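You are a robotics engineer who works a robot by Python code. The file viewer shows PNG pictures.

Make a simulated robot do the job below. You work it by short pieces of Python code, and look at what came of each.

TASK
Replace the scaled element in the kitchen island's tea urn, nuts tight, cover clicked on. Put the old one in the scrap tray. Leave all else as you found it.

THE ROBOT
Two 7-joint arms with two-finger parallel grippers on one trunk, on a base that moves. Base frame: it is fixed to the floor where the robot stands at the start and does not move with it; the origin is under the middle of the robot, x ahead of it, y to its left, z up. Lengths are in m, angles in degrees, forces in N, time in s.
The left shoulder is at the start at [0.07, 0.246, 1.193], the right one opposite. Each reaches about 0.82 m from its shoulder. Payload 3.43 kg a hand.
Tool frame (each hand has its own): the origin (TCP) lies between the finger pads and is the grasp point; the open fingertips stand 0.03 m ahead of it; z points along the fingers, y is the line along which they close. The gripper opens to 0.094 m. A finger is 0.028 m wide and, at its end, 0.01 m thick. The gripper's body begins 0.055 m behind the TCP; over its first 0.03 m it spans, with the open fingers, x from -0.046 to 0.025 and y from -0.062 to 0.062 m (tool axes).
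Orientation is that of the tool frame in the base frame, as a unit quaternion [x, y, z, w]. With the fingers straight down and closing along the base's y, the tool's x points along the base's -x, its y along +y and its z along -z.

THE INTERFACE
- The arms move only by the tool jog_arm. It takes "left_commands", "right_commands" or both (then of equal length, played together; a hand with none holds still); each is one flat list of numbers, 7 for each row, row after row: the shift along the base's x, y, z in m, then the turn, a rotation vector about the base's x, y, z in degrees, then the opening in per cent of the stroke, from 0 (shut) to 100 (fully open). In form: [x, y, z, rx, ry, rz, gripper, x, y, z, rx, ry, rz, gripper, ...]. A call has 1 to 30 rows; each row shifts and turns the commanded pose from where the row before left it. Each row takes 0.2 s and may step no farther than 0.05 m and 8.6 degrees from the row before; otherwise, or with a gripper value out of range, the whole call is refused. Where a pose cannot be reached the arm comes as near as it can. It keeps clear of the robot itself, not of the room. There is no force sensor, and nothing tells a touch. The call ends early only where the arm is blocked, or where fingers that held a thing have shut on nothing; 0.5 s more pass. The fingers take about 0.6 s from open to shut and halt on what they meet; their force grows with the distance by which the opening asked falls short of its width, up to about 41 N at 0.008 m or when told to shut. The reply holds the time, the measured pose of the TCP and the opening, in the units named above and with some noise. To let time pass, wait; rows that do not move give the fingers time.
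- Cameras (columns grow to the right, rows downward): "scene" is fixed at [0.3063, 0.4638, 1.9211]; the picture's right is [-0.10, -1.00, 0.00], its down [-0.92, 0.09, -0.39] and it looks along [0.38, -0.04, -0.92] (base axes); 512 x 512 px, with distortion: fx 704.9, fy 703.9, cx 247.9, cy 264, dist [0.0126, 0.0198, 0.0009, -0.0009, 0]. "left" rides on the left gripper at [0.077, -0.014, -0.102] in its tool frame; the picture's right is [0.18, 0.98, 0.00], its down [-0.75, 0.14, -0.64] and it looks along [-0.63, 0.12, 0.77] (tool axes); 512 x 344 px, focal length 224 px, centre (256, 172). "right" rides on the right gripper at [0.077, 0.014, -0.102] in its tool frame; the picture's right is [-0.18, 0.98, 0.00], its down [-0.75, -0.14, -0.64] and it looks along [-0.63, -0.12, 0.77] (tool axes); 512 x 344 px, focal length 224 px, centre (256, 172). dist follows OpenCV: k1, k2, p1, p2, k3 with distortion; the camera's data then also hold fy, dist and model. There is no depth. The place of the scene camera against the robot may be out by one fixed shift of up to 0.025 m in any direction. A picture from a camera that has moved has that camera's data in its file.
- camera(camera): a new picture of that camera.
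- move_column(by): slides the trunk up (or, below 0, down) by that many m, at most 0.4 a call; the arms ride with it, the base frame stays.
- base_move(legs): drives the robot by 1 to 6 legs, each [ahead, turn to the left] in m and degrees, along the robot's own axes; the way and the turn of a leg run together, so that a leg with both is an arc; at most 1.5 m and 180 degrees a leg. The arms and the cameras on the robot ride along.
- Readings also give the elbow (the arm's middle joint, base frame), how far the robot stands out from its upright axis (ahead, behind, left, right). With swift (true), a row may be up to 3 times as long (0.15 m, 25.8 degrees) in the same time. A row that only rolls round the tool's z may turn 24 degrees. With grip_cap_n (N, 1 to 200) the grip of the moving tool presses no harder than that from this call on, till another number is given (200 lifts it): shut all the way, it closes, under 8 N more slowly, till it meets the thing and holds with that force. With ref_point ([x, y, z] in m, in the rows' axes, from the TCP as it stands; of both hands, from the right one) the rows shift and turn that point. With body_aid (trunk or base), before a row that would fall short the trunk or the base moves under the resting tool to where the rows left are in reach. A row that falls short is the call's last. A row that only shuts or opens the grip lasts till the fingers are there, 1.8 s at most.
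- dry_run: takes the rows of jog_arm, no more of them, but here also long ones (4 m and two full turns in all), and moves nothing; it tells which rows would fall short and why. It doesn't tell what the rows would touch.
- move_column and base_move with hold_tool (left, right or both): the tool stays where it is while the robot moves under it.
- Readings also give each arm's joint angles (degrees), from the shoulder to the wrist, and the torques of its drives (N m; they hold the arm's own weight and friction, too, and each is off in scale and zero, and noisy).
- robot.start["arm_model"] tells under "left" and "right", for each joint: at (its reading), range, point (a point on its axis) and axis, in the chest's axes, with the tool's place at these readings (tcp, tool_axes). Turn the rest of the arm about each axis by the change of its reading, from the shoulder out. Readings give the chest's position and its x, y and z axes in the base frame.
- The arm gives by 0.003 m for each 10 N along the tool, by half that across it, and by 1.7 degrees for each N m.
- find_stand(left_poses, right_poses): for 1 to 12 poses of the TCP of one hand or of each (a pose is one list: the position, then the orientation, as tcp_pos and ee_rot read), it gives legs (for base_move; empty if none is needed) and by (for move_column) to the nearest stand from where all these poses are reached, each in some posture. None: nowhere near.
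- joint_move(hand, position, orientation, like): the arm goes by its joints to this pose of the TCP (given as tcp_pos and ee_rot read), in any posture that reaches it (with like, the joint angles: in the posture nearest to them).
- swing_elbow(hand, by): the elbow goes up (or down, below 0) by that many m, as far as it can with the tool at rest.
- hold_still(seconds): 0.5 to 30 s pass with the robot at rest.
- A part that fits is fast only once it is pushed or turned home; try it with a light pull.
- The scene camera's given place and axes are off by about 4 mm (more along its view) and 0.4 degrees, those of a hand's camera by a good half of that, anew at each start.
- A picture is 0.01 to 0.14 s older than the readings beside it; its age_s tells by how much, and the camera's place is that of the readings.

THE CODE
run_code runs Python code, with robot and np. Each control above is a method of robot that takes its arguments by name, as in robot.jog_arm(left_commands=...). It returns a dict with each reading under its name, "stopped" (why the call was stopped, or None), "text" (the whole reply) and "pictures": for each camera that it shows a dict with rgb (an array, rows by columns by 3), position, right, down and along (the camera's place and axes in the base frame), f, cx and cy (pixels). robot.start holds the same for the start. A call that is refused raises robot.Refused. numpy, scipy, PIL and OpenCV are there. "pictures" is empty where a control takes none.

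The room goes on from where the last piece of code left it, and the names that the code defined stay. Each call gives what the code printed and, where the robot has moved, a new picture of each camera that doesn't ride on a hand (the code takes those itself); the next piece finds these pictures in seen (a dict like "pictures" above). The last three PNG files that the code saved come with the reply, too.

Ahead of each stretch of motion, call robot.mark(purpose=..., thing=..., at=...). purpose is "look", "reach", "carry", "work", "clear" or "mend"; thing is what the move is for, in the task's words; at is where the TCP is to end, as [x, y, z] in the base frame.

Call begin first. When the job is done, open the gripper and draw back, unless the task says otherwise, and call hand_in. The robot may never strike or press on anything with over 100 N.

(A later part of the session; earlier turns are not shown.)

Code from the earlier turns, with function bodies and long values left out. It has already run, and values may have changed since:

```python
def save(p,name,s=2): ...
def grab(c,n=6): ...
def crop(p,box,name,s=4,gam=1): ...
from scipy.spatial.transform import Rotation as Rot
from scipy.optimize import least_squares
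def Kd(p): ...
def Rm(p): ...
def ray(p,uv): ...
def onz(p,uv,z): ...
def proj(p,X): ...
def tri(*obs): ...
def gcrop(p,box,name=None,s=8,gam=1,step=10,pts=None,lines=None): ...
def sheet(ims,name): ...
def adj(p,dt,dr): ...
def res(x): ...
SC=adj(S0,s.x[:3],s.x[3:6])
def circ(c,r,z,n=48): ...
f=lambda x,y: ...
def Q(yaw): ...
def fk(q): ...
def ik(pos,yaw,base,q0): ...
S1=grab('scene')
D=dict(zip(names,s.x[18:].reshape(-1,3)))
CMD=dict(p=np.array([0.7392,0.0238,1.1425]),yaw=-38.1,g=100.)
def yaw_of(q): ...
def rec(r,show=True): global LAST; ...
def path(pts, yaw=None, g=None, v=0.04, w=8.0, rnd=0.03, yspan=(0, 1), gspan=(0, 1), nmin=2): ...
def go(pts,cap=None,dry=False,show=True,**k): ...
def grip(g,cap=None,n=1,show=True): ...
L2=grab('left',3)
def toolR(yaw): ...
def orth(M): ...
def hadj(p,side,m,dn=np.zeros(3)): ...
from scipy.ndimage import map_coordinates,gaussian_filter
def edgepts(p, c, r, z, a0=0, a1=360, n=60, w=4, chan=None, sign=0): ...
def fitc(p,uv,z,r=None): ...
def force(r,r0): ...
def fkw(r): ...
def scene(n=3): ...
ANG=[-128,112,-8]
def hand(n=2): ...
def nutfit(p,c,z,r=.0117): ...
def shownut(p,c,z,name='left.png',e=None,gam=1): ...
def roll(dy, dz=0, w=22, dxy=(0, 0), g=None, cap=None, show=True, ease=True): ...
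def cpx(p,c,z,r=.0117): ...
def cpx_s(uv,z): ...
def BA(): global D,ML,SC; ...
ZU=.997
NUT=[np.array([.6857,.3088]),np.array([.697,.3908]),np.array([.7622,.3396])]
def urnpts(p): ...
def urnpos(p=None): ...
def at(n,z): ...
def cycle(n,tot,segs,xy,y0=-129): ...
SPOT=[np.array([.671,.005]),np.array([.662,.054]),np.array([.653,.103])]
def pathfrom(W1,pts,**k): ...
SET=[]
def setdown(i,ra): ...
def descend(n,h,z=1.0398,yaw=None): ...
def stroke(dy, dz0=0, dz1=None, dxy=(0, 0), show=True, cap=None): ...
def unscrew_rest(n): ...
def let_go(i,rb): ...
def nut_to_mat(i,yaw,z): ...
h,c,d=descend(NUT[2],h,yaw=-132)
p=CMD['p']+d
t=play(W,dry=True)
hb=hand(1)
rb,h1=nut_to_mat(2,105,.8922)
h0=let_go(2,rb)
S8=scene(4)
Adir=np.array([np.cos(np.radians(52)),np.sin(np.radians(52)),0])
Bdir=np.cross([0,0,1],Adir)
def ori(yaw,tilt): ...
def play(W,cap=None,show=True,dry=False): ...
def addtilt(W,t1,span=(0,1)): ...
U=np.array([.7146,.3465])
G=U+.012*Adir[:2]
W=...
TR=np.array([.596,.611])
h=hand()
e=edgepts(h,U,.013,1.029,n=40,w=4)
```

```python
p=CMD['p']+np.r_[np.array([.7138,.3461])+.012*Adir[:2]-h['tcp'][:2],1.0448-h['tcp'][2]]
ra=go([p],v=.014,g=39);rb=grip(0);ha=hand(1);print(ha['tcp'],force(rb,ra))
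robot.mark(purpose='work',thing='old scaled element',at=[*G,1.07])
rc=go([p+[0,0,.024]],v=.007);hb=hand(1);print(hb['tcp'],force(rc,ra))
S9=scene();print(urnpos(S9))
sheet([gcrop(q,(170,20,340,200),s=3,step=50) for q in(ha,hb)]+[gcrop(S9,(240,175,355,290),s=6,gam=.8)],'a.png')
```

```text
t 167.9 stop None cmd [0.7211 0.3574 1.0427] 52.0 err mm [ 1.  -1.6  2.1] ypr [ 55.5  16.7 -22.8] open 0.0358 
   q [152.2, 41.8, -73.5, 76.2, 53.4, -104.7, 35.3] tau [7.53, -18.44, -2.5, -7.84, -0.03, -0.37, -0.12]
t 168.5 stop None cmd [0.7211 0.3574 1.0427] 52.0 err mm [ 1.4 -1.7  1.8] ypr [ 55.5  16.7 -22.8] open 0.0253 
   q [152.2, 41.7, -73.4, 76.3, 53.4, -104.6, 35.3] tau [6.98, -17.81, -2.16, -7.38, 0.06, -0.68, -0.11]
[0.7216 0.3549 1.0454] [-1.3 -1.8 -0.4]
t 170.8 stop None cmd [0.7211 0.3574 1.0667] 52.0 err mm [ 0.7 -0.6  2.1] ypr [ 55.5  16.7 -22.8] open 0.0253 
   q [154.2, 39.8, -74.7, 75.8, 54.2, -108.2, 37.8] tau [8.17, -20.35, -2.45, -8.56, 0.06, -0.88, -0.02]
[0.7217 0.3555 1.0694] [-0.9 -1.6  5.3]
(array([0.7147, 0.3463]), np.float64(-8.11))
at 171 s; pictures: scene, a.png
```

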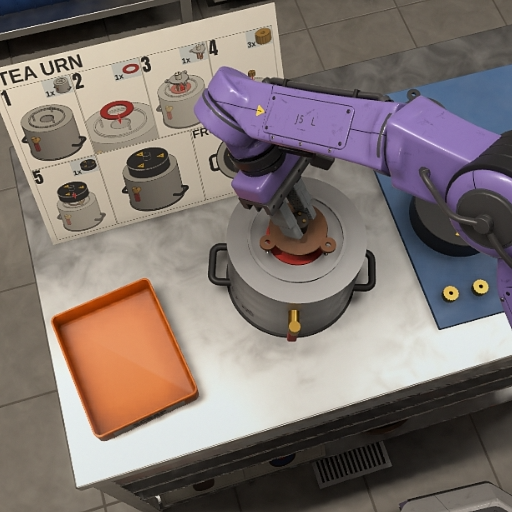

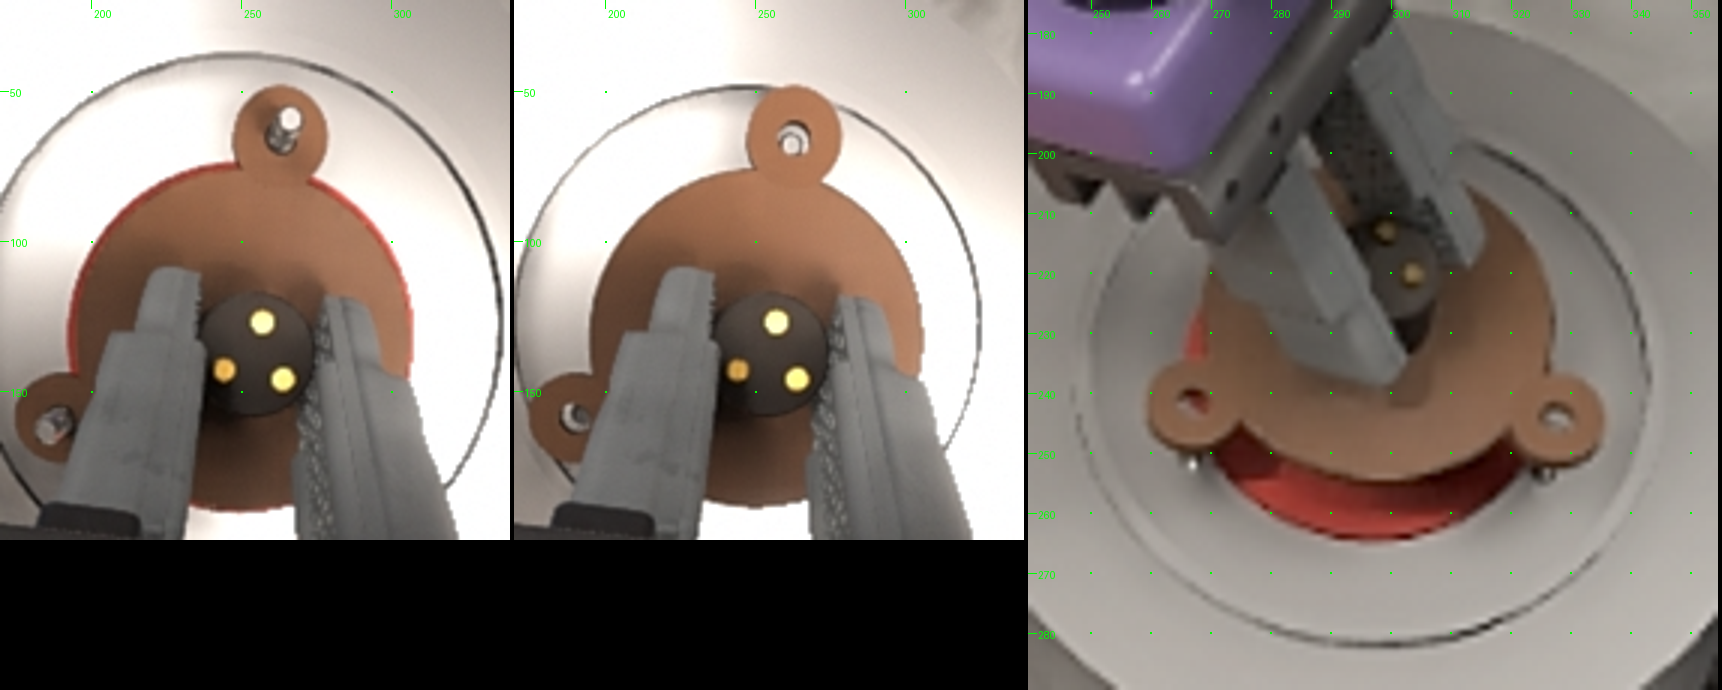

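```python
E_tool=ha['R'].T@(np.array([.7138,.3459,1.005])-ha['tcp']);E_R=ha['R'].T   # flange centre and element axes in the tool frame
def tcp_for(fl,yaw,tilt):return np.array(fl)-ori(yaw,tilt).apply(E_tool)
p=CMD['p'].copy();tg=tcp_for([*(TR-.012*Adir[:2]),.96],52,-26);print(tg)
W=addtilt(path([[*p[:2],1.17],[.62,.52,1.14],tg],v=.035,rnd=.025),-26,(.36,.95))
W=np.vstack([W]);print(W.round(3));print(play(W,dry=True))
robot.mark(purpose='carry',thing='old scaled element',at=[tg[0],tg[1],.94])
play(W);hc=hand(2);S10=scene(4);print(urnpos(S10))
gcrop(S10,(40,265,215,450),'b.png',s=5);gcrop(S10,(240,185,355,290),'a.png',s=8,gam=.8);save(hc,'left.png')
```

```text
[0.5734 0.5809 0.9934]
[[  0.721   0.357   1.08   52.      0.     28.   ]
 [  0.721   0.357   1.106  52.      0.     28.   ]
 [  0.721   0.357   1.139  52.      0.     28.   ]
 [  0.714   0.369   1.166  52.      0.     28.   ]
 [  0.696   0.397   1.163  52.      0.     28.   ]
 [  0.679   0.426   1.157  52.      0.     25.877]
 [  0.661   0.454   1.152  52.      0.     18.934]
 [  0.644   0.482   1.147  52.      0.     11.99 ]
 [  0.626   0.51    1.14   52.      0.      5.066]
 [  0.613   0.529   1.117  52.      0.     -1.733]
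 [  0.603   0.542   1.087  52.      0.     -8.677]
 [  0.594   0.554   1.058  52.      0.    -15.621]
 [  0.584   0.567   1.028  52.      0.    -22.564]
 [  0.577   0.576   1.005  52.      0.    -26.   ]
 [  0.573   0.581   0.993  52.      0.    -26.   ]]
every row is in reach
t 174.4 stop None cmd [0.5734 0.5809 0.9934] 52.0 err mm [-1.  -2.1  2.5] ypr [ 54.7 -15.5  20.5] open 0.0253 
   q [153.0, 47.5, -106.7, 100.5, 94.6, -47.3, -60.5] tau [-3.17, -18.55, -7.75, -7.1, 0.36, 0.57, -0.13]
(array([0.7138, 0.3465]), np.float64(-8.11))
at 174 s; pictures: scene, b.png, a.png, left.png
```

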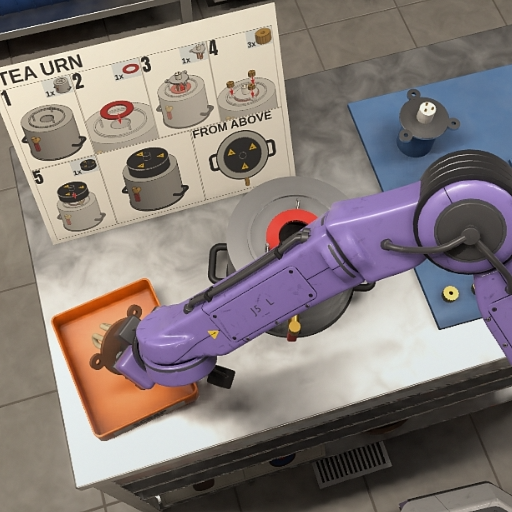

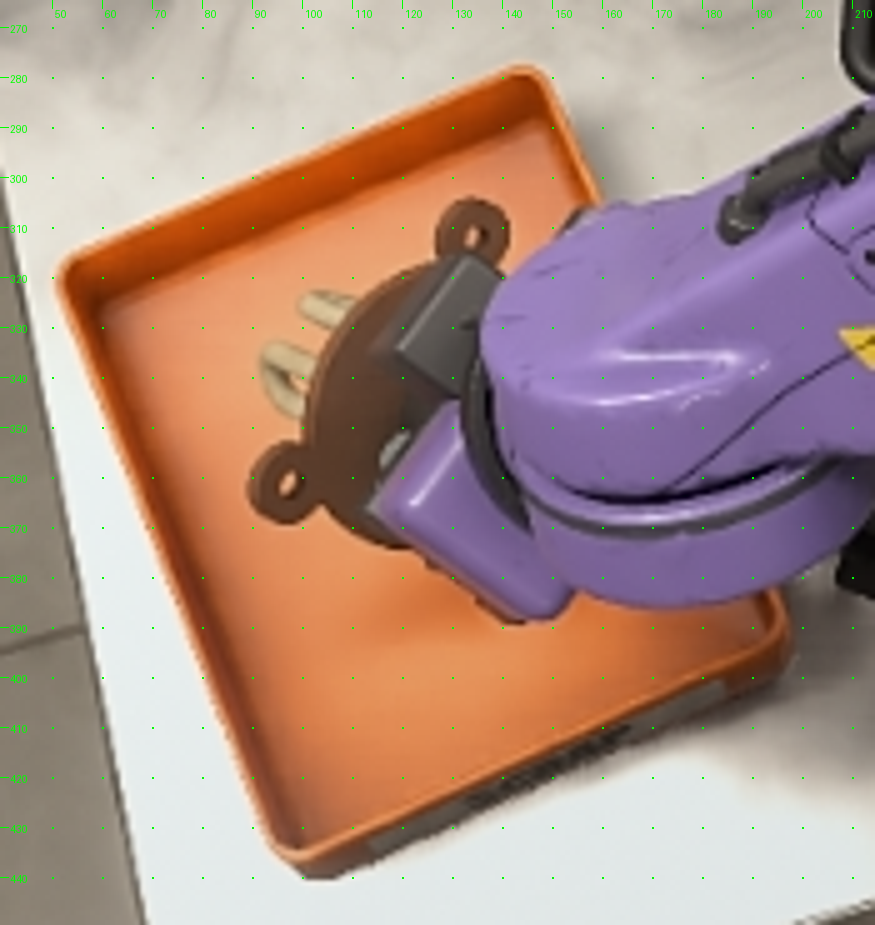

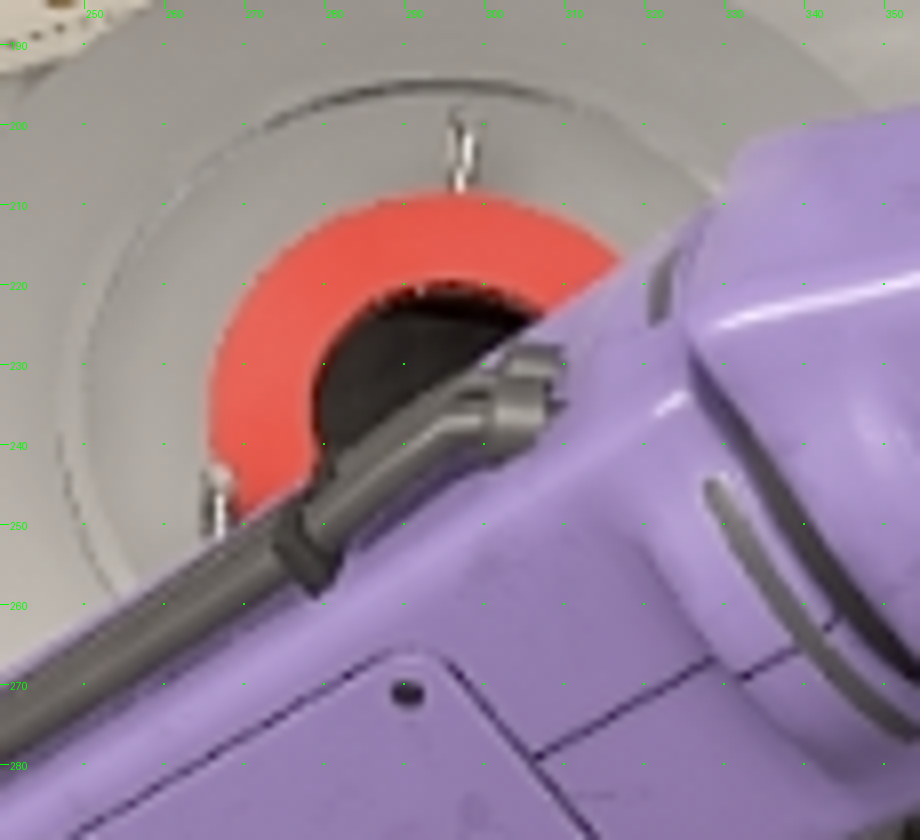

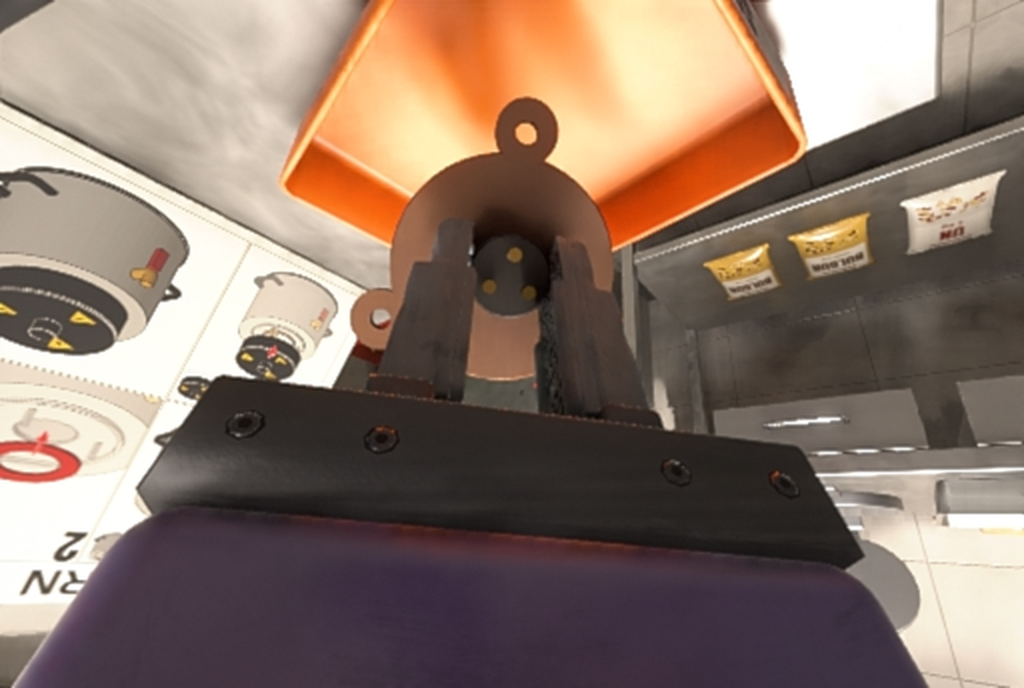

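```python
fl=hc['tcp']+hc['R']@E_tool;RE=hc['R']@E_R;print(fl,RE[:,2])
for L in[.05,.06,.07,.08]:print(L,proj(S10,fl-L*RE[:,2]),fl-L*RE[:,2])
lugs=np.array([fl+RE@np.array([.048*np.cos(np.radians(a)),.048*np.sin(np.radians(a)),0]) for a in ANG]);print(proj(S10,lugs),lugs,proj(hc,lugs))
print(fl+RE@np.r_[-.0588*Adir[:2],-.004])
print(tri((S10,(146.5,278.8)),(hc,(141,92))),tri((S10,(52.5,318)),(hc,(401.5,74))))
print(onz(S10,(147.5,289),.853),onz(S10,(146,280),.891),LAST['left_elbow'])
```

```text
[0.5875 0.5983 0.9621] [-0.4948 -0.6341  0.5942]
0.05 [[105.6123 337.6364]] [0.6123 0.63   0.9324]
0.06 [[101.8818 335.9617]] [0.6172 0.6364 0.9265]
0.07 [[ 98.2027 334.3102]] [0.6222 0.6427 0.9205]
0.08 [[ 94.574  332.6816]] [0.6271 0.6491 0.9146]
[[145.4394 364.4495]
 [ 95.7293 362.0099]
 [132.556  312.5733]] [[0.5698 0.576  0.9235]
 [0.5637 0.6352 0.9816]
 [0.6291 0.5838 0.9812]] [[263.7231  65.6715]
 [300.225  175.2889]
 [190.7863 159.1339]]
[0.5678 0.5735 0.9124]
(array([0.7133, 0.5735, 0.8922]), [0.001, 0.001]) (array([0.5563, 0.6414, 0.9795]), [0.0847, 0.0847])
[0.7121 0.5761 0.853 ] [0.7123 0.5736 0.891 ] [0.5614, 0.237, 1.3538]
at 174 s; pictures: none, as the robot has not moved
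```

```python
b=hc['tcp']-CMD['p']
t1=tcp_for([fl[0]-.003,fl[1]-.003,.916],52,-31)-b
ra=play(addtilt(path([t1],v=.02),-31))
rb=go([t1-[0,0,.007]],v=.004);hd=hand(1);print(force(rb,ra),fkw(ra)[0],fkw(rb)[0],hd['tcp']+hd['R']@E_tool)
S11=scene(2);sheet([gcrop(S11,(40,265,215,450),s=4,step=50),gcrop(hd,(170,20,340,200),s=4,step=50)],'b.png')
```

```text
t 175.8 stop None cmd [0.5686 0.5755 0.9448] 52.0 err mm [-0.3 -1.7  2.1] ypr [ 56.2 -18.3  25.2] open 0.0253 
   q [150.7, 52.5, -101.7, 104.1, 115.2, -43.8, -80.7] tau [-3.28, -18.04, -7.41, -5.51, 0.51, 0.13, -0.13]
t 176.8 stop None cmd [0.5686 0.5755 0.9378] 52.0 err mm [-0.3 -2.3  3.3] ypr [ 56.2 -18.4  25.3] open 0.0253 
   q [150.8, 53.5, -101.3, 103.8, 116.4, -43.5, -82.0] tau [-2.27, -18.02, -7.54, -5.27, 0.45, 0.2, -0.12]
[-0.3 -0.2 -0.2] [0.5679 0.5721 0.9468] [0.5668 0.5723 0.9397] [0.5841 0.5953 0.9089]
at 177 s; pictures: scene, b.png
```

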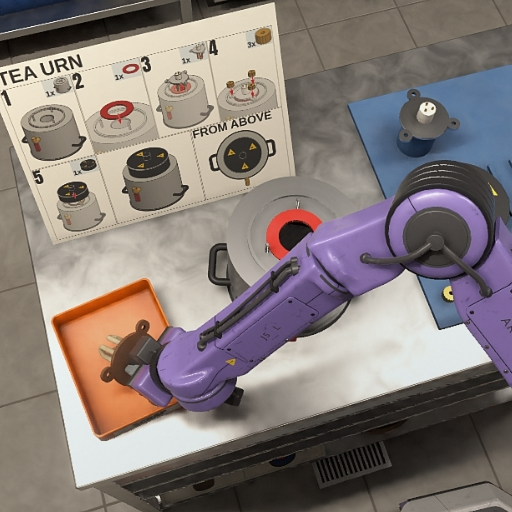

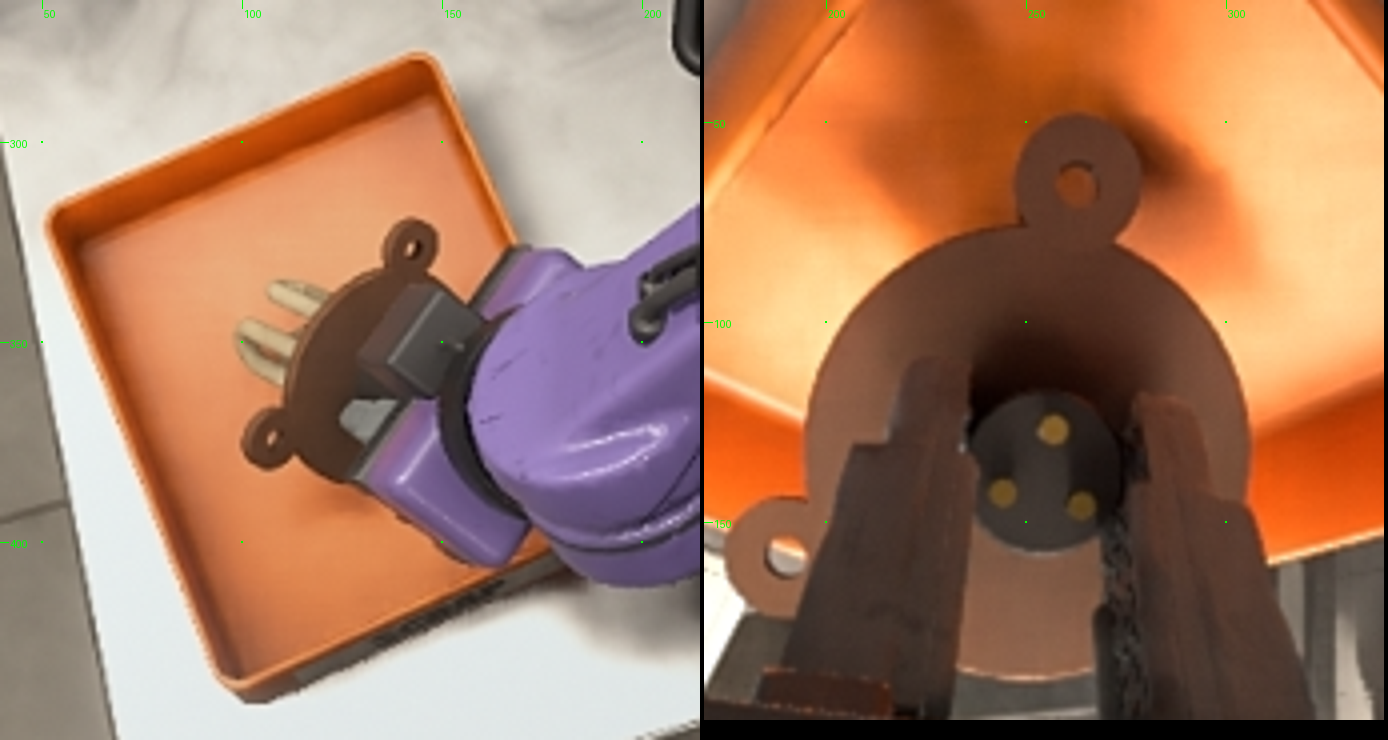

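```python
rc=go([CMD['p']-[0,0,.004]],v=.004);print(force(rc,rb),fkw(rc)[0])
robot.mark(purpose='clear',thing='old scaled element',at=[.56,.56,1.0])
p=CMD['p'].copy()
play([np.r_[p,52,g] for g in(32,45,65)])
he=hand(1);S12=scene(2);sheet([gcrop(S12,(40,265,215,450),s=4,step=50),gcrop(he,(150,10,360,200),s=4,step=50)],'b.png')
# the new element, from the scene picture
N=dict(SC);N['rgb']=S1['rgb'];zl=D['lug'][2]
H=np.array([onz(N,q,zl) for q in [(413.1,93.4),(453.2,122.9),(405.4,134.3)]]);NE=H.mean(0)
print(NE,np.linalg.norm(H-NE,axis=1),np.degrees(np.arctan2(*(H-NE)[:,1::-1].T)),onz(N,(427.4,108.1),zl+.023))
```

```text
t 177.8 stop None cmd [0.5686 0.5755 0.9338] 52.0 err mm [-1.2 -2.7  1.6] ypr [ 56.1 -18.3  25.1] open 0.0253 
   q [150.9, 54.2, -101.0, 103.4, 116.9, -43.3, -82.6] tau [-3.45, -19.52, -7.39, -5.57, 0.39, 0.27, -0.07]
[ 0.  -1.   2.5] [0.567  0.5726 0.9349]
t 179.2 stop None cmd [0.5686 0.5755 0.9338] 52.0 err mm [-1.8 -1.6  3.4] ypr [ 56.1 -18.3  25.1] open 0.0612 
   q [150.9, 54.2, -101.1, 103.3, 116.7, -43.3, -82.3] tau [-1.71, -16.57, -6.72, -4.85, 0.23, 0.04, -0.07]
[0.9405 0.1026 0.9324] [0.0481 0.0483 0.0476] [  10.7419 -110.0591  130.1238] [0.9411 0.1022 0.9554]
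at 179 s; pictures: scene, b.png
```

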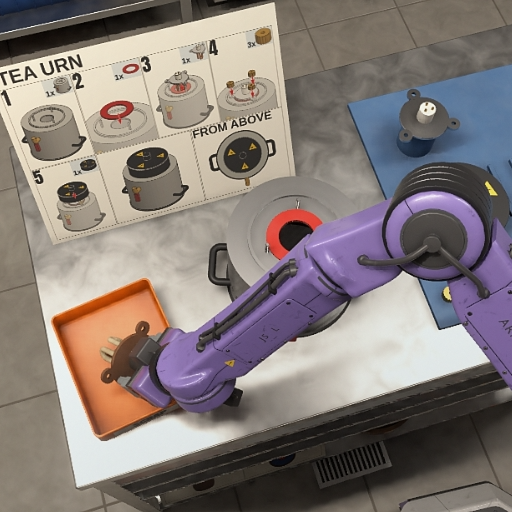

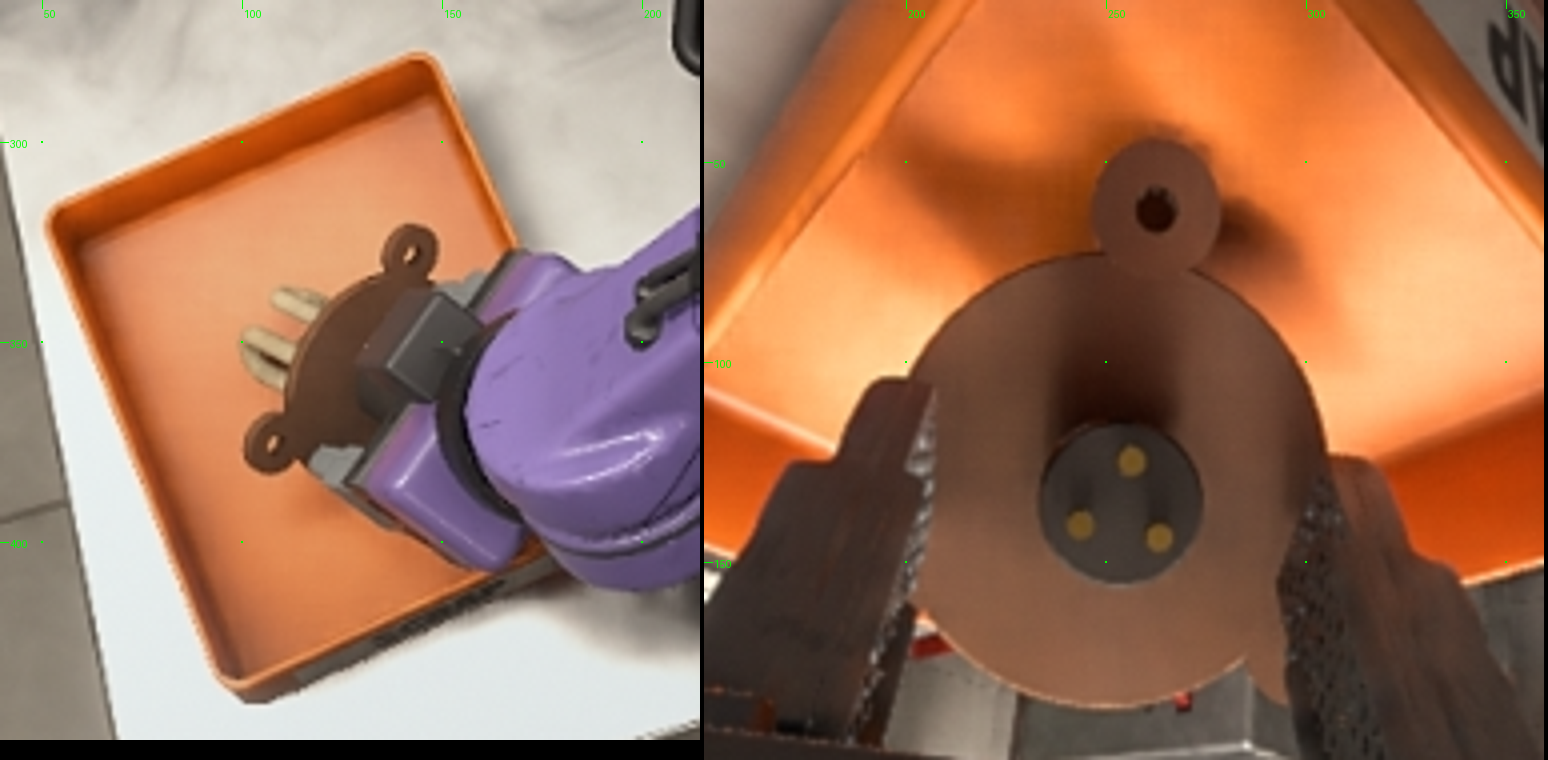

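```python
tz=ori(52,-31).apply([0,0,1]);p=CMD['p'].copy()
W=addtilt(path([p-.06*tz,[.57,.50,1.10],[.76,.24,1.10],at(NE[:2],1.06),at(NE[:2],.998)],yaw=10.3,g=46,v=.045,rnd=.05,yspan=(.12,.9),gspan=(.3,.8)),0,(.08,.55))
print(len(W),play(np.vstack([W,[*at(NE[:2],.965),10.3,46,0],[*at(NE[:2],1.07),10.3,0,0],[.86,.17,1.15,5,0,0]]),dry=True))
robot.mark(purpose='reach',thing='new element',at=[*NE[:2],.967])
play(W)
h=hand();S13=scene(4);print(h['alt'],urnpos(S13))
def elpts(p,c,z,a):return np.vstack([proj(p,circ(c,.013,z+.0225,24)),proj(p,circ(c,.041,z-.001))]+[proj(p,circ(np.array(c[:2])+.048*np.array([np.cos(np.radians(a+k)),np.sin(np.radians(a+k))]),r,z,n)) for k in(0,120,240) for r,n in[(.0036,8),(.0108,16)]])
gcrop(h,(150,20,360,200),'left.png',s=5,step=50,pts=elpts(h,NE,NE[2],10.3));gcrop(S13,(240,185,355,290),'a.png',s=8,gam=.8)
```

```text
19 every row is in reach
t 184.3 stop None cmd [0.9417 0.1039 0.9977] 10.3 err mm [-1.   0.2  0.9] ypr [10.3  0.  -0. ] open 0.0431 
   q [108.8, 13.9, -59.1, 55.9, 79.2, -87.4, 14.9] tau [23.88, -3.73, -6.66, -6.43, -0.04, -0.01, -0.16]
[[0.9421 0.1033 1.0001]
 [0.9407 0.1041 0.9986]
 [0.9422 0.1029 0.999 ]] (array([0.7147, 0.3463]), np.float64(-8.12))
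at 184 s; pictures: scene, left.png, a.png
```

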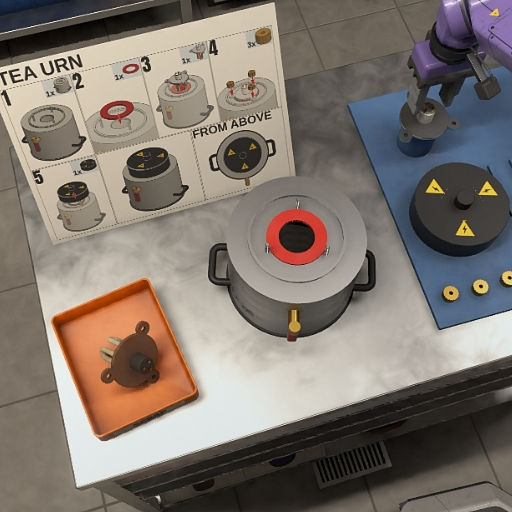

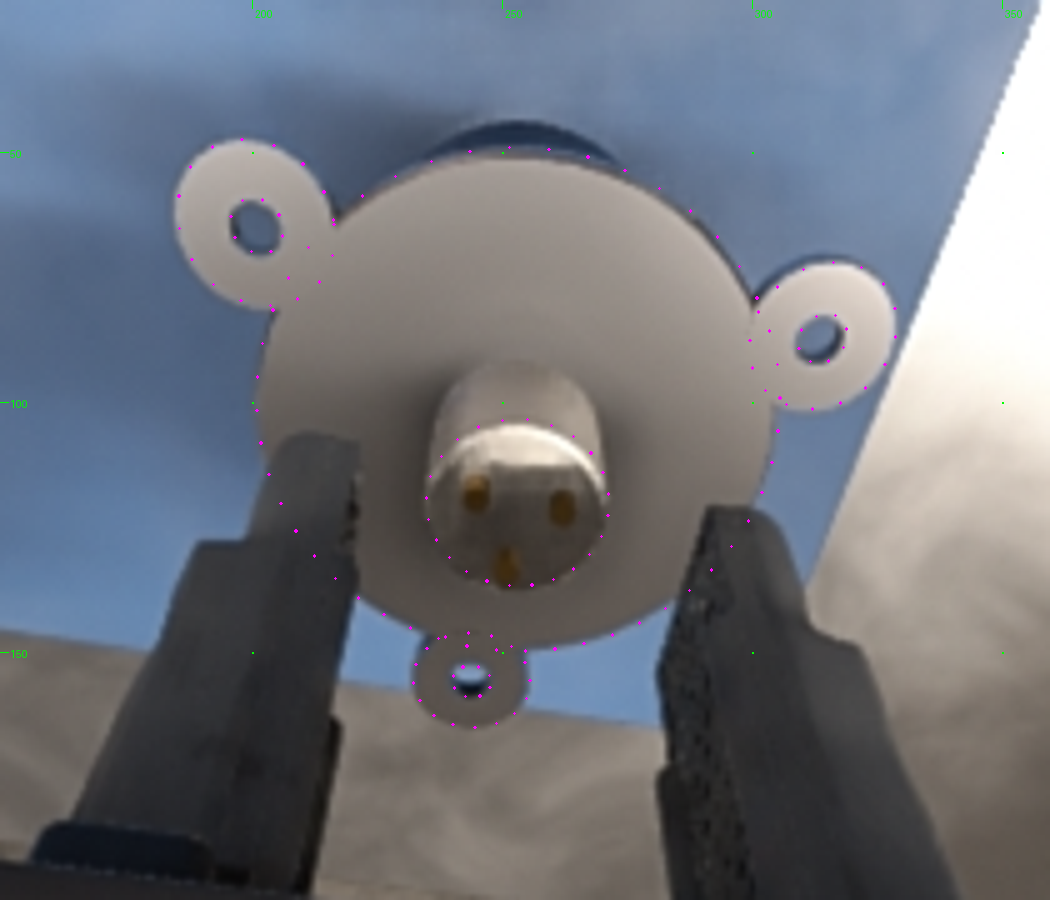

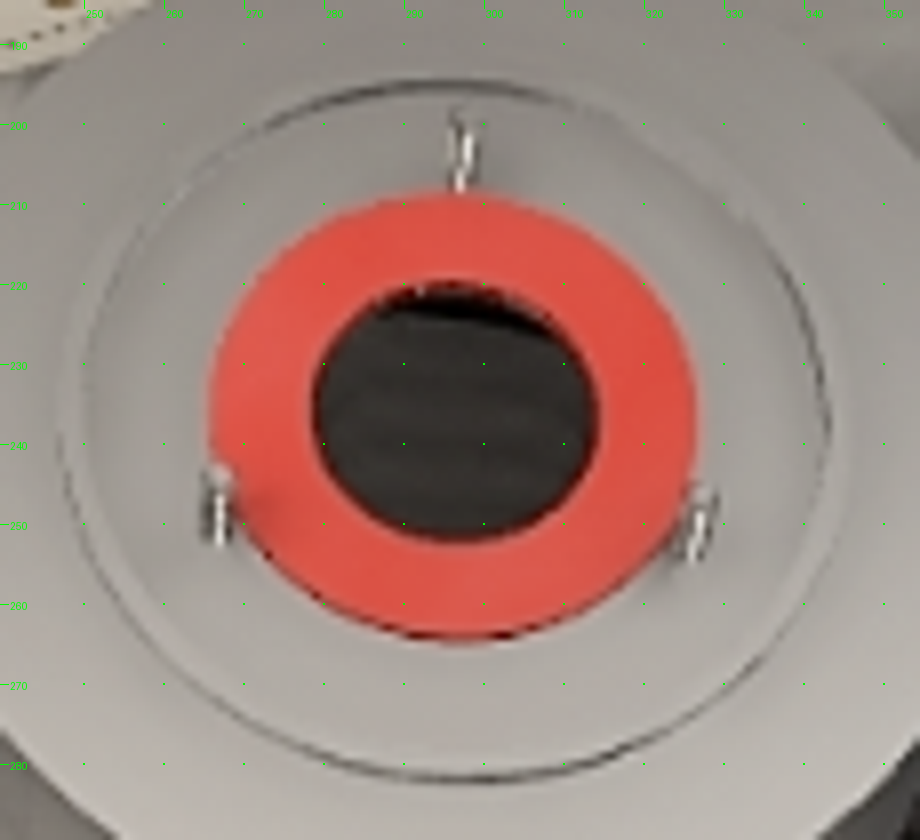

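```python
def elfit(p,c,z,a):
    # fit centre, height and angle of the element to the outlines of its lugs
    x=np.array([c[0],c[1],z,a],float)
    for w in(4,2):
        obs=[]
        for k in(0,120,240):
            lc=x[:2]+.048*np.array([np.cos(np.radians(x[3]+k)),np.sin(np.radians(x[3]+k))])
            # far half of the outline, where no side wall shows
            v=lc-p['position'][:2];az=np.degrees(np.arctan2(v[1],v[0]))
            e=edgepts(p,lc,.0108,x[2],x[3]+k-115,x[3]+k+115,n=40,w=w);obs.append((k,np.array([ray(p,q)[1] for q in e])))
        def res(x):
            r=[]
            for k,V in obs:
                X=p['position']+V*((x[2]-p['position'][2])/V[:,2])[:,None]
                lc=x[:2]+.048*np.array([np.cos(np.radians(x[3]+k)),np.sin(np.radians(x[3]+k))]);r+=list((np.linalg.norm(X[:,:2]-lc,axis=1)-.0109)*1000)
            return r
        s=least_squares(res,x,loss='cauchy',f_scale=.2,x_scale=[.001,.001,.001,1]);x=s.x
    return x,np.median(np.abs(s.fun)).round(2)
x,m=elfit(h,NE,NE[2],10.3);print(x,m)
p=CMD['p']+np.r_[x[:2],.967]-h['tcp']
ra=go([p],v=.014,g=40);rb=grip(0);ha=hand(1);xa,m=elfit(ha,x,x[2],x[3]);print(ha['tcp'],xa,m,force(rb,ra))
assert LAST['left_opening']>.023
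robot.mark(purpose='carry',thing='new element',at=[*U,1.041])
W1=[np.r_[p[:2],p[2]+dz,10.3,0] for dz in(.008,.024,.046,.07)]
W=pathfrom(W1,[[*p[:2],1.085],[.85,.19,1.15],at(U,1.15),at(U,1.122)],yaw=-8.1,v=.04,rnd=.02,yspan=(.12,.85))
t=play(W,dry=True);print(t,len(W));assert t=='every row is in reach'
rc=play(W);hb=hand(2);S14=scene(3)
off=ha['R'].T@(xa[:3]-ha['tcp']);c=hb['tcp']+hb['R']@off
xb,m=elfit(hb,c,c[2],xa[3]-18.4);print(hb['alt'],xb,m,off,hb['R'].T@(xb[:3]-hb['tcp']))
gcrop(hb,(150,20,360,200),'left.png',s=5,step=50,pts=elpts(hb,xb,xb[2],xb[3]));gcrop(S14,(240,155,355,290),'a.png',s=8,gam=.8)
```

```text
[ 0.9409  0.1023  0.9323 10.2871] 0.11
t 185.7 stop None cmd [0.9408 0.1029 0.9651] 10.3 err mm [ 0.3 -0.7  3.3] ypr [10.3  0.  -0. ] open 0.0387 
   q [105.8, 14.3, -57.2, 56.0, 79.0, -83.7, 13.1] tau [24.08, -2.82, -6.31, -6.07, -0.04, -0.1, 0.0]
t 186.2 stop None cmd [0.9408 0.1029 0.9651] 10.3 err mm [ 0.6 -0.8  3.2] ypr [10.4  0.  -0. ] open 0.0252 
   q [105.7, 14.4, -57.1, 55.9, 79.0, -83.7, 13.2] tau [23.83, -3.51, -6.74, -5.74, -0.14, -0.12, 0.0]
[0.9408 0.1025 0.9674] [ 0.941   0.1027  0.9324 10.3408] 0.08 [-0.4  0.3  0.3]
every row is in reach 17
t 190.1 stop None cmd [0.7158 0.3478 1.1217] -8.1 err mm [-1.9  0.5  0.8] ypr [-8.  -0.2 -0.1] open 0.0252 
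   q [139.4, 13.1, -87.7, 100.1, 67.5, -84.4, -49.5] tau [10.3, -11.54, -7.64, -7.76, -0.08, 0.1, -0.12]
[[0.7142 0.3467 1.1236]
 [0.7139 0.3483 1.1225]
 [0.714  0.3471 1.123 ]] [ 0.7144  0.347   1.0882 -8.2018] 0.1 [-0.0003  0.0001  0.035 ] [-0.0003  0.0001  0.035 ]
at 190 s; pictures: scene, left.png, a.png
```

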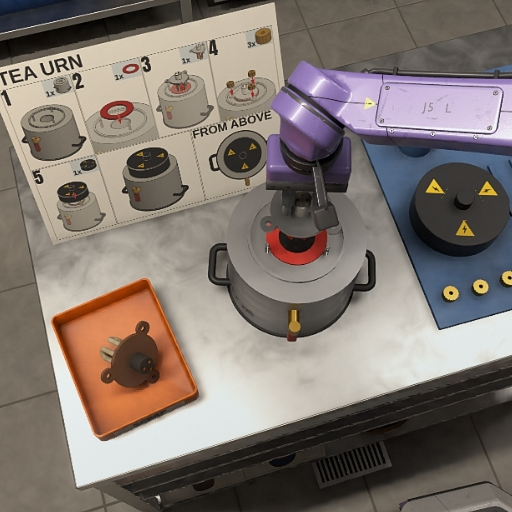

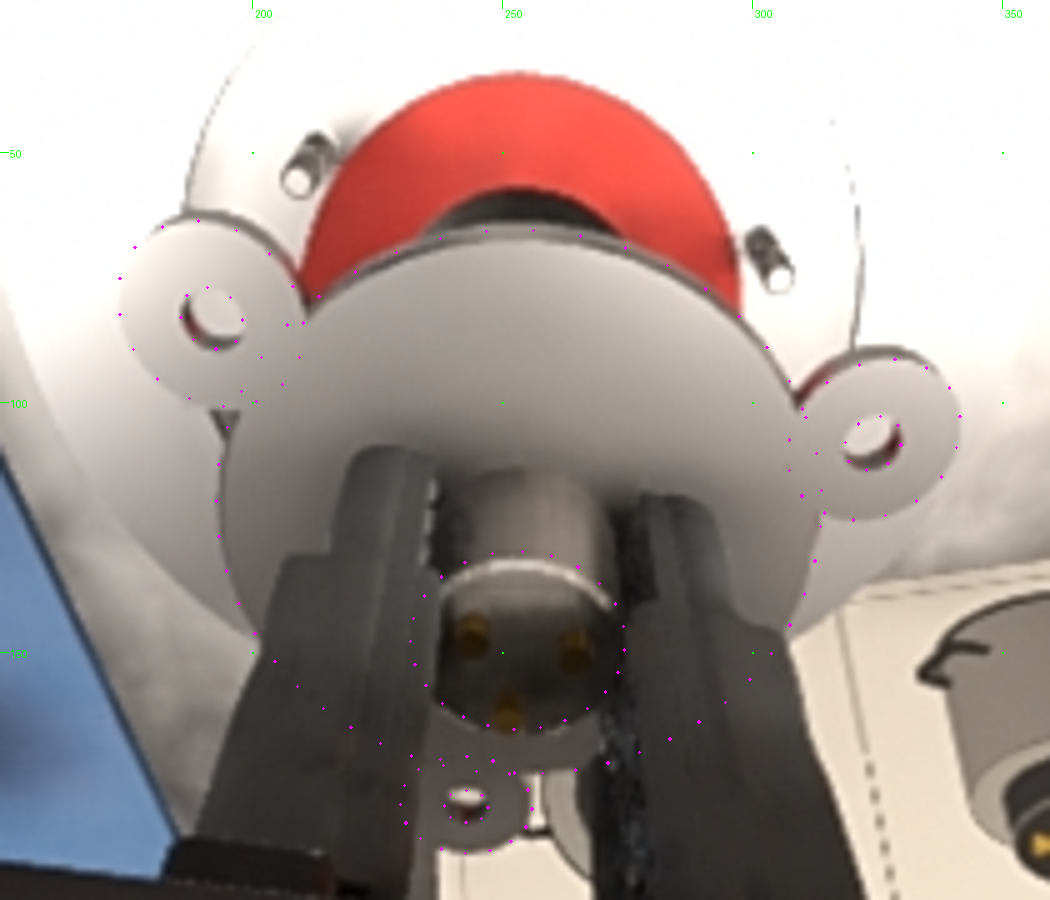

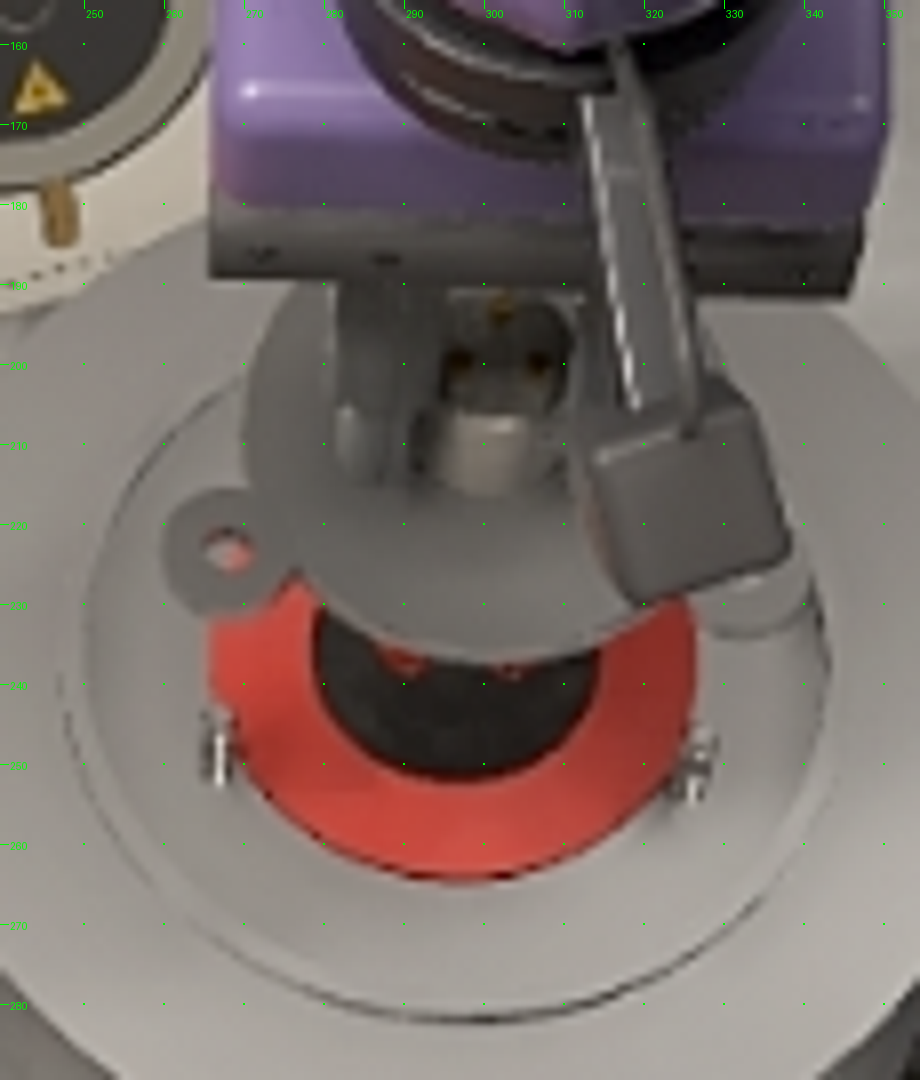

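```python
for z in[1.020,1.0218,1.0235]:
    a,b=onz(hb,(209.1,55.9),z),onz(hb,(305.6,75.4),z);d=b-a;ang=np.degrees(np.arctan2(d[1],d[0]))-90
    cc=(a+b)/2+.024*np.array([np.cos(np.radians(ang)),np.sin(np.radians(ang)),0]);print(z,a,b,np.linalg.norm(d),ang,cc)
print(fitc(hb,edgepts(hb,U,.0435,1.001,100,250,n=50,w=3,chan=(1,-1,0)),1.001))
print(onz(S14,(267.6,223.2),xb[2]),onz(S14,(266.7,243.7),1.0218))
```

```text
1.02 [0.6856 0.3086 1.02  ] [0.6972 0.3914 1.02  ] 0.08362034574789015 -8.004823839452158 [0.7152 0.3467 1.02  ]
1.0218 [0.6852 0.3089 1.0218] [0.6967 0.391  1.0218] 0.08288167280834935 -8.004823839452158 [0.7147 0.3466 1.0218]
1.0235 [0.6848 0.3092 1.0235] [0.6962 0.3906 1.0235] 0.08218403725433857 -8.004823839452143 [0.7143 0.3466 1.0235]
(array([0.7138, 0.3466, 0.0426]), np.float64(0.08))
[0.696  0.392  1.0882] [0.6971 0.3912 1.0218]
at 190 s; pictures: none, as the robot has not moved
```

```python
UC=np.array([.7148,.3466]);ZS=1.0212
p=CMD['p']+np.r_[UC-xb[:2],1.029-xb[2]]
ra=go([p],v=.016,yaw=CMD['yaw']+.15);hc=hand(2);S15=scene(3)
c=hc['tcp']+hc['R']@off;print(c,force(ra,rc))
STUD=[UC+.048*np.array([np.cos(np.radians(a-.05)),np.sin(np.radians(a-.05))]) for a in ANG]
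pts=np.vstack([proj(hc,circ(s_,.0021,ZS,8)) for s_ in STUD]+[proj(hc,circ(s_,.003,ZU,12)) for s_ in STUD])
sheet([gcrop(hc,(170,50,225,105),s=10,pts=pts),gcrop(hc,(295,75,350,130),s=10,pts=pts),gcrop(S15,(250,225,290,265),s=13)],'a.png')
print(fitc(hc,edgepts(hc,U,.0435,1.001,130,220,n=50,w=3,chan=(1,-1,0),sign=-1),1.001,.0426))
```

```text
t 191.9 stop None cmd [0.7162 0.3474 1.0625] -7.9 err mm [ 1.3 -1.5  2.7] ypr [-8.  -0.2 -0.2] open 0.0252 
   q [135.4, 16.6, -82.8, 102.9, 69.6, -75.8, -55.3] tau [10.84, -11.2, -8.15, -6.87, -0.06, 0.08, -0.14]
[0.7168 0.3463 1.0296] [-0.9  0.4 -0.2]
(array([0.6354, 0.3549, 0.0167]), np.float64(5.03))
at 192 s; pictures: scene, a.png
```

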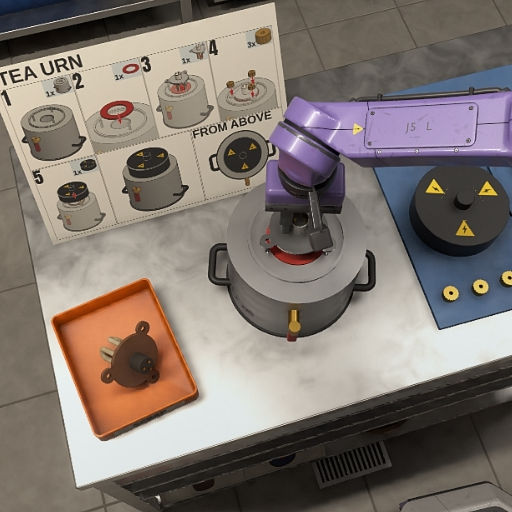

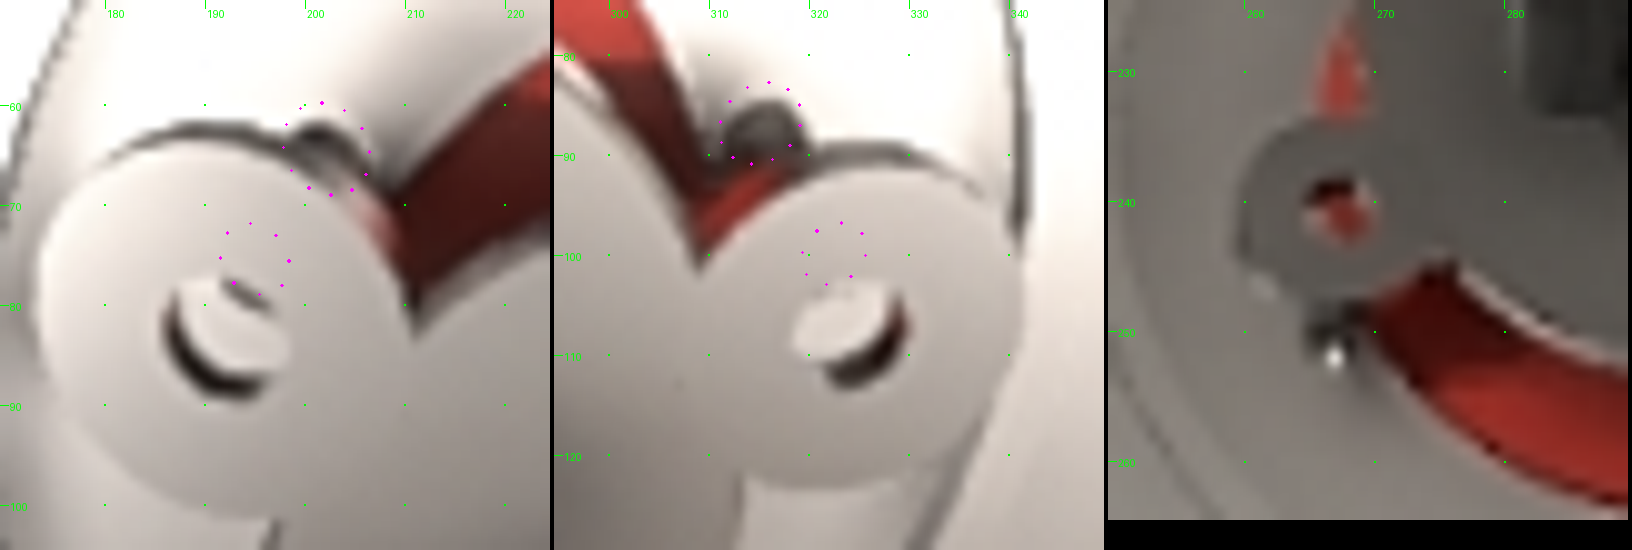

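```python
p=CMD['p']+[-.0011,0,0];y=CMD['yaw']
rb=play([np.r_[p+[0,0,-dz],y,0] for dz in(.001,.003,.0055,.008,.011)]);hd=hand(1)
c=hd['tcp']+hd['R']@off;F=force(rb,ra);print(c,F)
ims=[gcrop(hd,(165,50,350,140),s=5,step=50)]
if c[2]<1.0212 and F[2]>-7:
    rd=go([CMD['p']+[0,0,1.0052-c[2]]],v=.005);he=hand(1);print(he['tcp']+he['R']@off,force(rd,ra));ims.append(gcrop(he,(165,50,350,140),s=5,step=50))
sheet(ims,'a.png');print(urnpos())
```

```text
t 193.5 stop None cmd [0.7151 0.3474 1.0515] -7.9 err mm [ 0.6 -0.8  1.5] ypr [-8.  -0.2 -0.1] open 0.0252 
   q [134.0, 17.2, -82.2, 103.5, 71.1, -74.9, -56.8] tau [11.07, -11.04, -8.27, -6.75, -0.05, 0.0, -0.13]
[0.7153 0.3465 1.0187] [-0.3 -0.2  0.3]
t 194.8 stop None cmd [0.7151 0.3474 1.038 ] -7.9 err mm [-0.1 -0.6  1.5] ypr [-8.1 -0.2 -0.1] open 0.0252 
   q [133.4, 18.1, -80.9, 103.9, 71.3, -72.7, -58.1] tau [10.58, -10.02, -7.9, -6.21, -0.21, -0.07, -0.06]
[0.7153 0.3468 1.0057] [-1.1  0.1 -1.9]
(array([0.7148, 0.3463]), np.float64(-8.14))
at 195 s; pictures: scene, a.png
```

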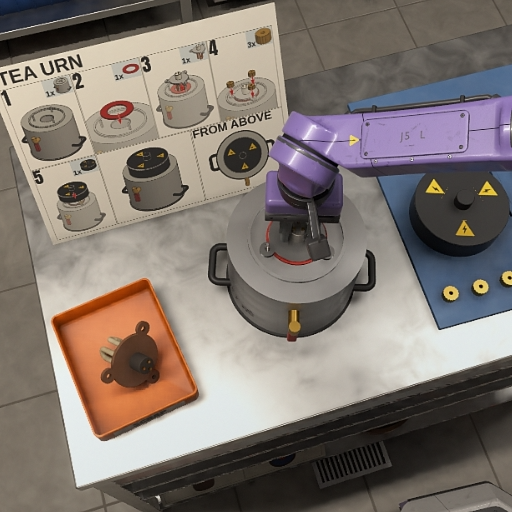

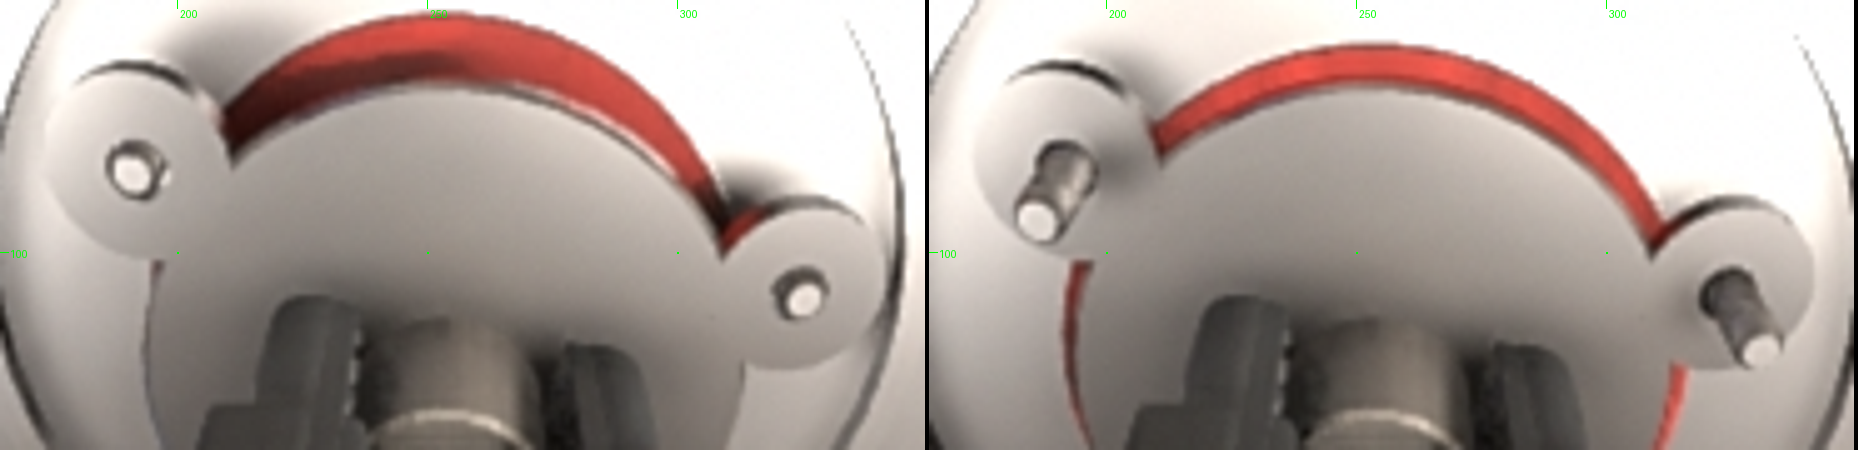

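```python
robot.mark(purpose='work',thing='new element',at=[*UC,1.039])
re_=go([CMD['p']-[0,0,.003]],v=.005);hf=hand(1);print(hf['tcp']+hf['R']@off,force(re_,ra))
robot.mark(purpose='clear',thing='new element',at=[*UC,1.09])
grip(40,show=False)
ZM=.8695
def holefit(p,c,z):
    # centre of the nut's dark bore
    uv=proj(p,[c[0],c[1],z])[0];I=p['rgb'].astype(float)[...,:2].mean(2);G_=gaussian_filter(I,2)-gaussian_filter(I,5)
    u,v=int(round(uv[0])),int(round(uv[1]));sub=G_[v-7:v+8,u-7:u+8];k=np.unravel_index(sub.argmin(),sub.shape);c=onz(p,(u-7+k[1],v-7+k[0]),z)[:2]
    for w in(3,2):
        e=edgepts(p,c,.003,z,n=32,w=w,sign=1,chan=(.5,.5,0));x,m=fitc(p,e,z);c=x[:2]
    return c,round(x[2]*1000,2),m
def to_nut(i,yaw,name):
    c=SET[i]['c'] if i else np.array([.6703,.0033])
    robot.mark(purpose='reach',thing=name,at=[*c,.8925]);p=CMD['p'].copy()
    W=path([[*p[:2],1.092],[.675,.18,1.085],at(c,.98),at(c,.911)],yaw=yaw,g=38,v=.045,w=8.5,yspan=(.07,1),gspan=(.2,.6))
    t=play(W,dry=True);assert t=='every row is in reach',t
    play(W);h=hand(2);c,r_,m=holefit(h,c,ZM);print(len(W),'tcp',h['tcp'],'nut',c,r_,m,nutfit(h,c,ZM)[:2]);return h,c
h,c=to_nut(2,105,'first nut')
S16=scene(4);print(urnpos(S16))
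sheet([gcrop(S8,(240,185,355,290),s=6,gam=.8),gcrop(S16,(240,185,355,290),s=6,gam=.8)],'a.png');shownut(h,c,ZM)
```

```text
t 195.5 stop None cmd [0.7151 0.3474 1.035 ] -7.9 err mm [-0.1 -0.7  4.5] ypr [-8.1 -0.1 -0. ] open 0.0252 
   q [133.3, 18.1, -80.7, 103.8, 71.2, -72.7, -58.0] tau [9.89, -8.63, -5.35, -4.12, -0.09, -0.44, 0.0]
[0.7156 0.3463 1.0053] [-1.7 -2.7 -9. ]
t 200.5 stop None cmd [0.6538 0.1046 0.9107] 105.0 err mm [-1.7 -0.5  1.3] ypr [105.1   0.    0.2] open 0.037 
   q [136.6, -2.2, -39.5, 133.5, 77.7, -33.7, 55.5] tau [15.41, -3.57, -3.61, -2.6, 0.08, 0.11, -0.14]
16 tcp [0.6524 0.1039 0.9121] nut [0.6531 0.103 ] 2.88 0.05 (array([0.6524, 0.1034]), np.float64(0.16))
(array([0.7147, 0.3463]), np.float64(-8.14))
at 201 s; pictures: scene, a.png, left.png
```

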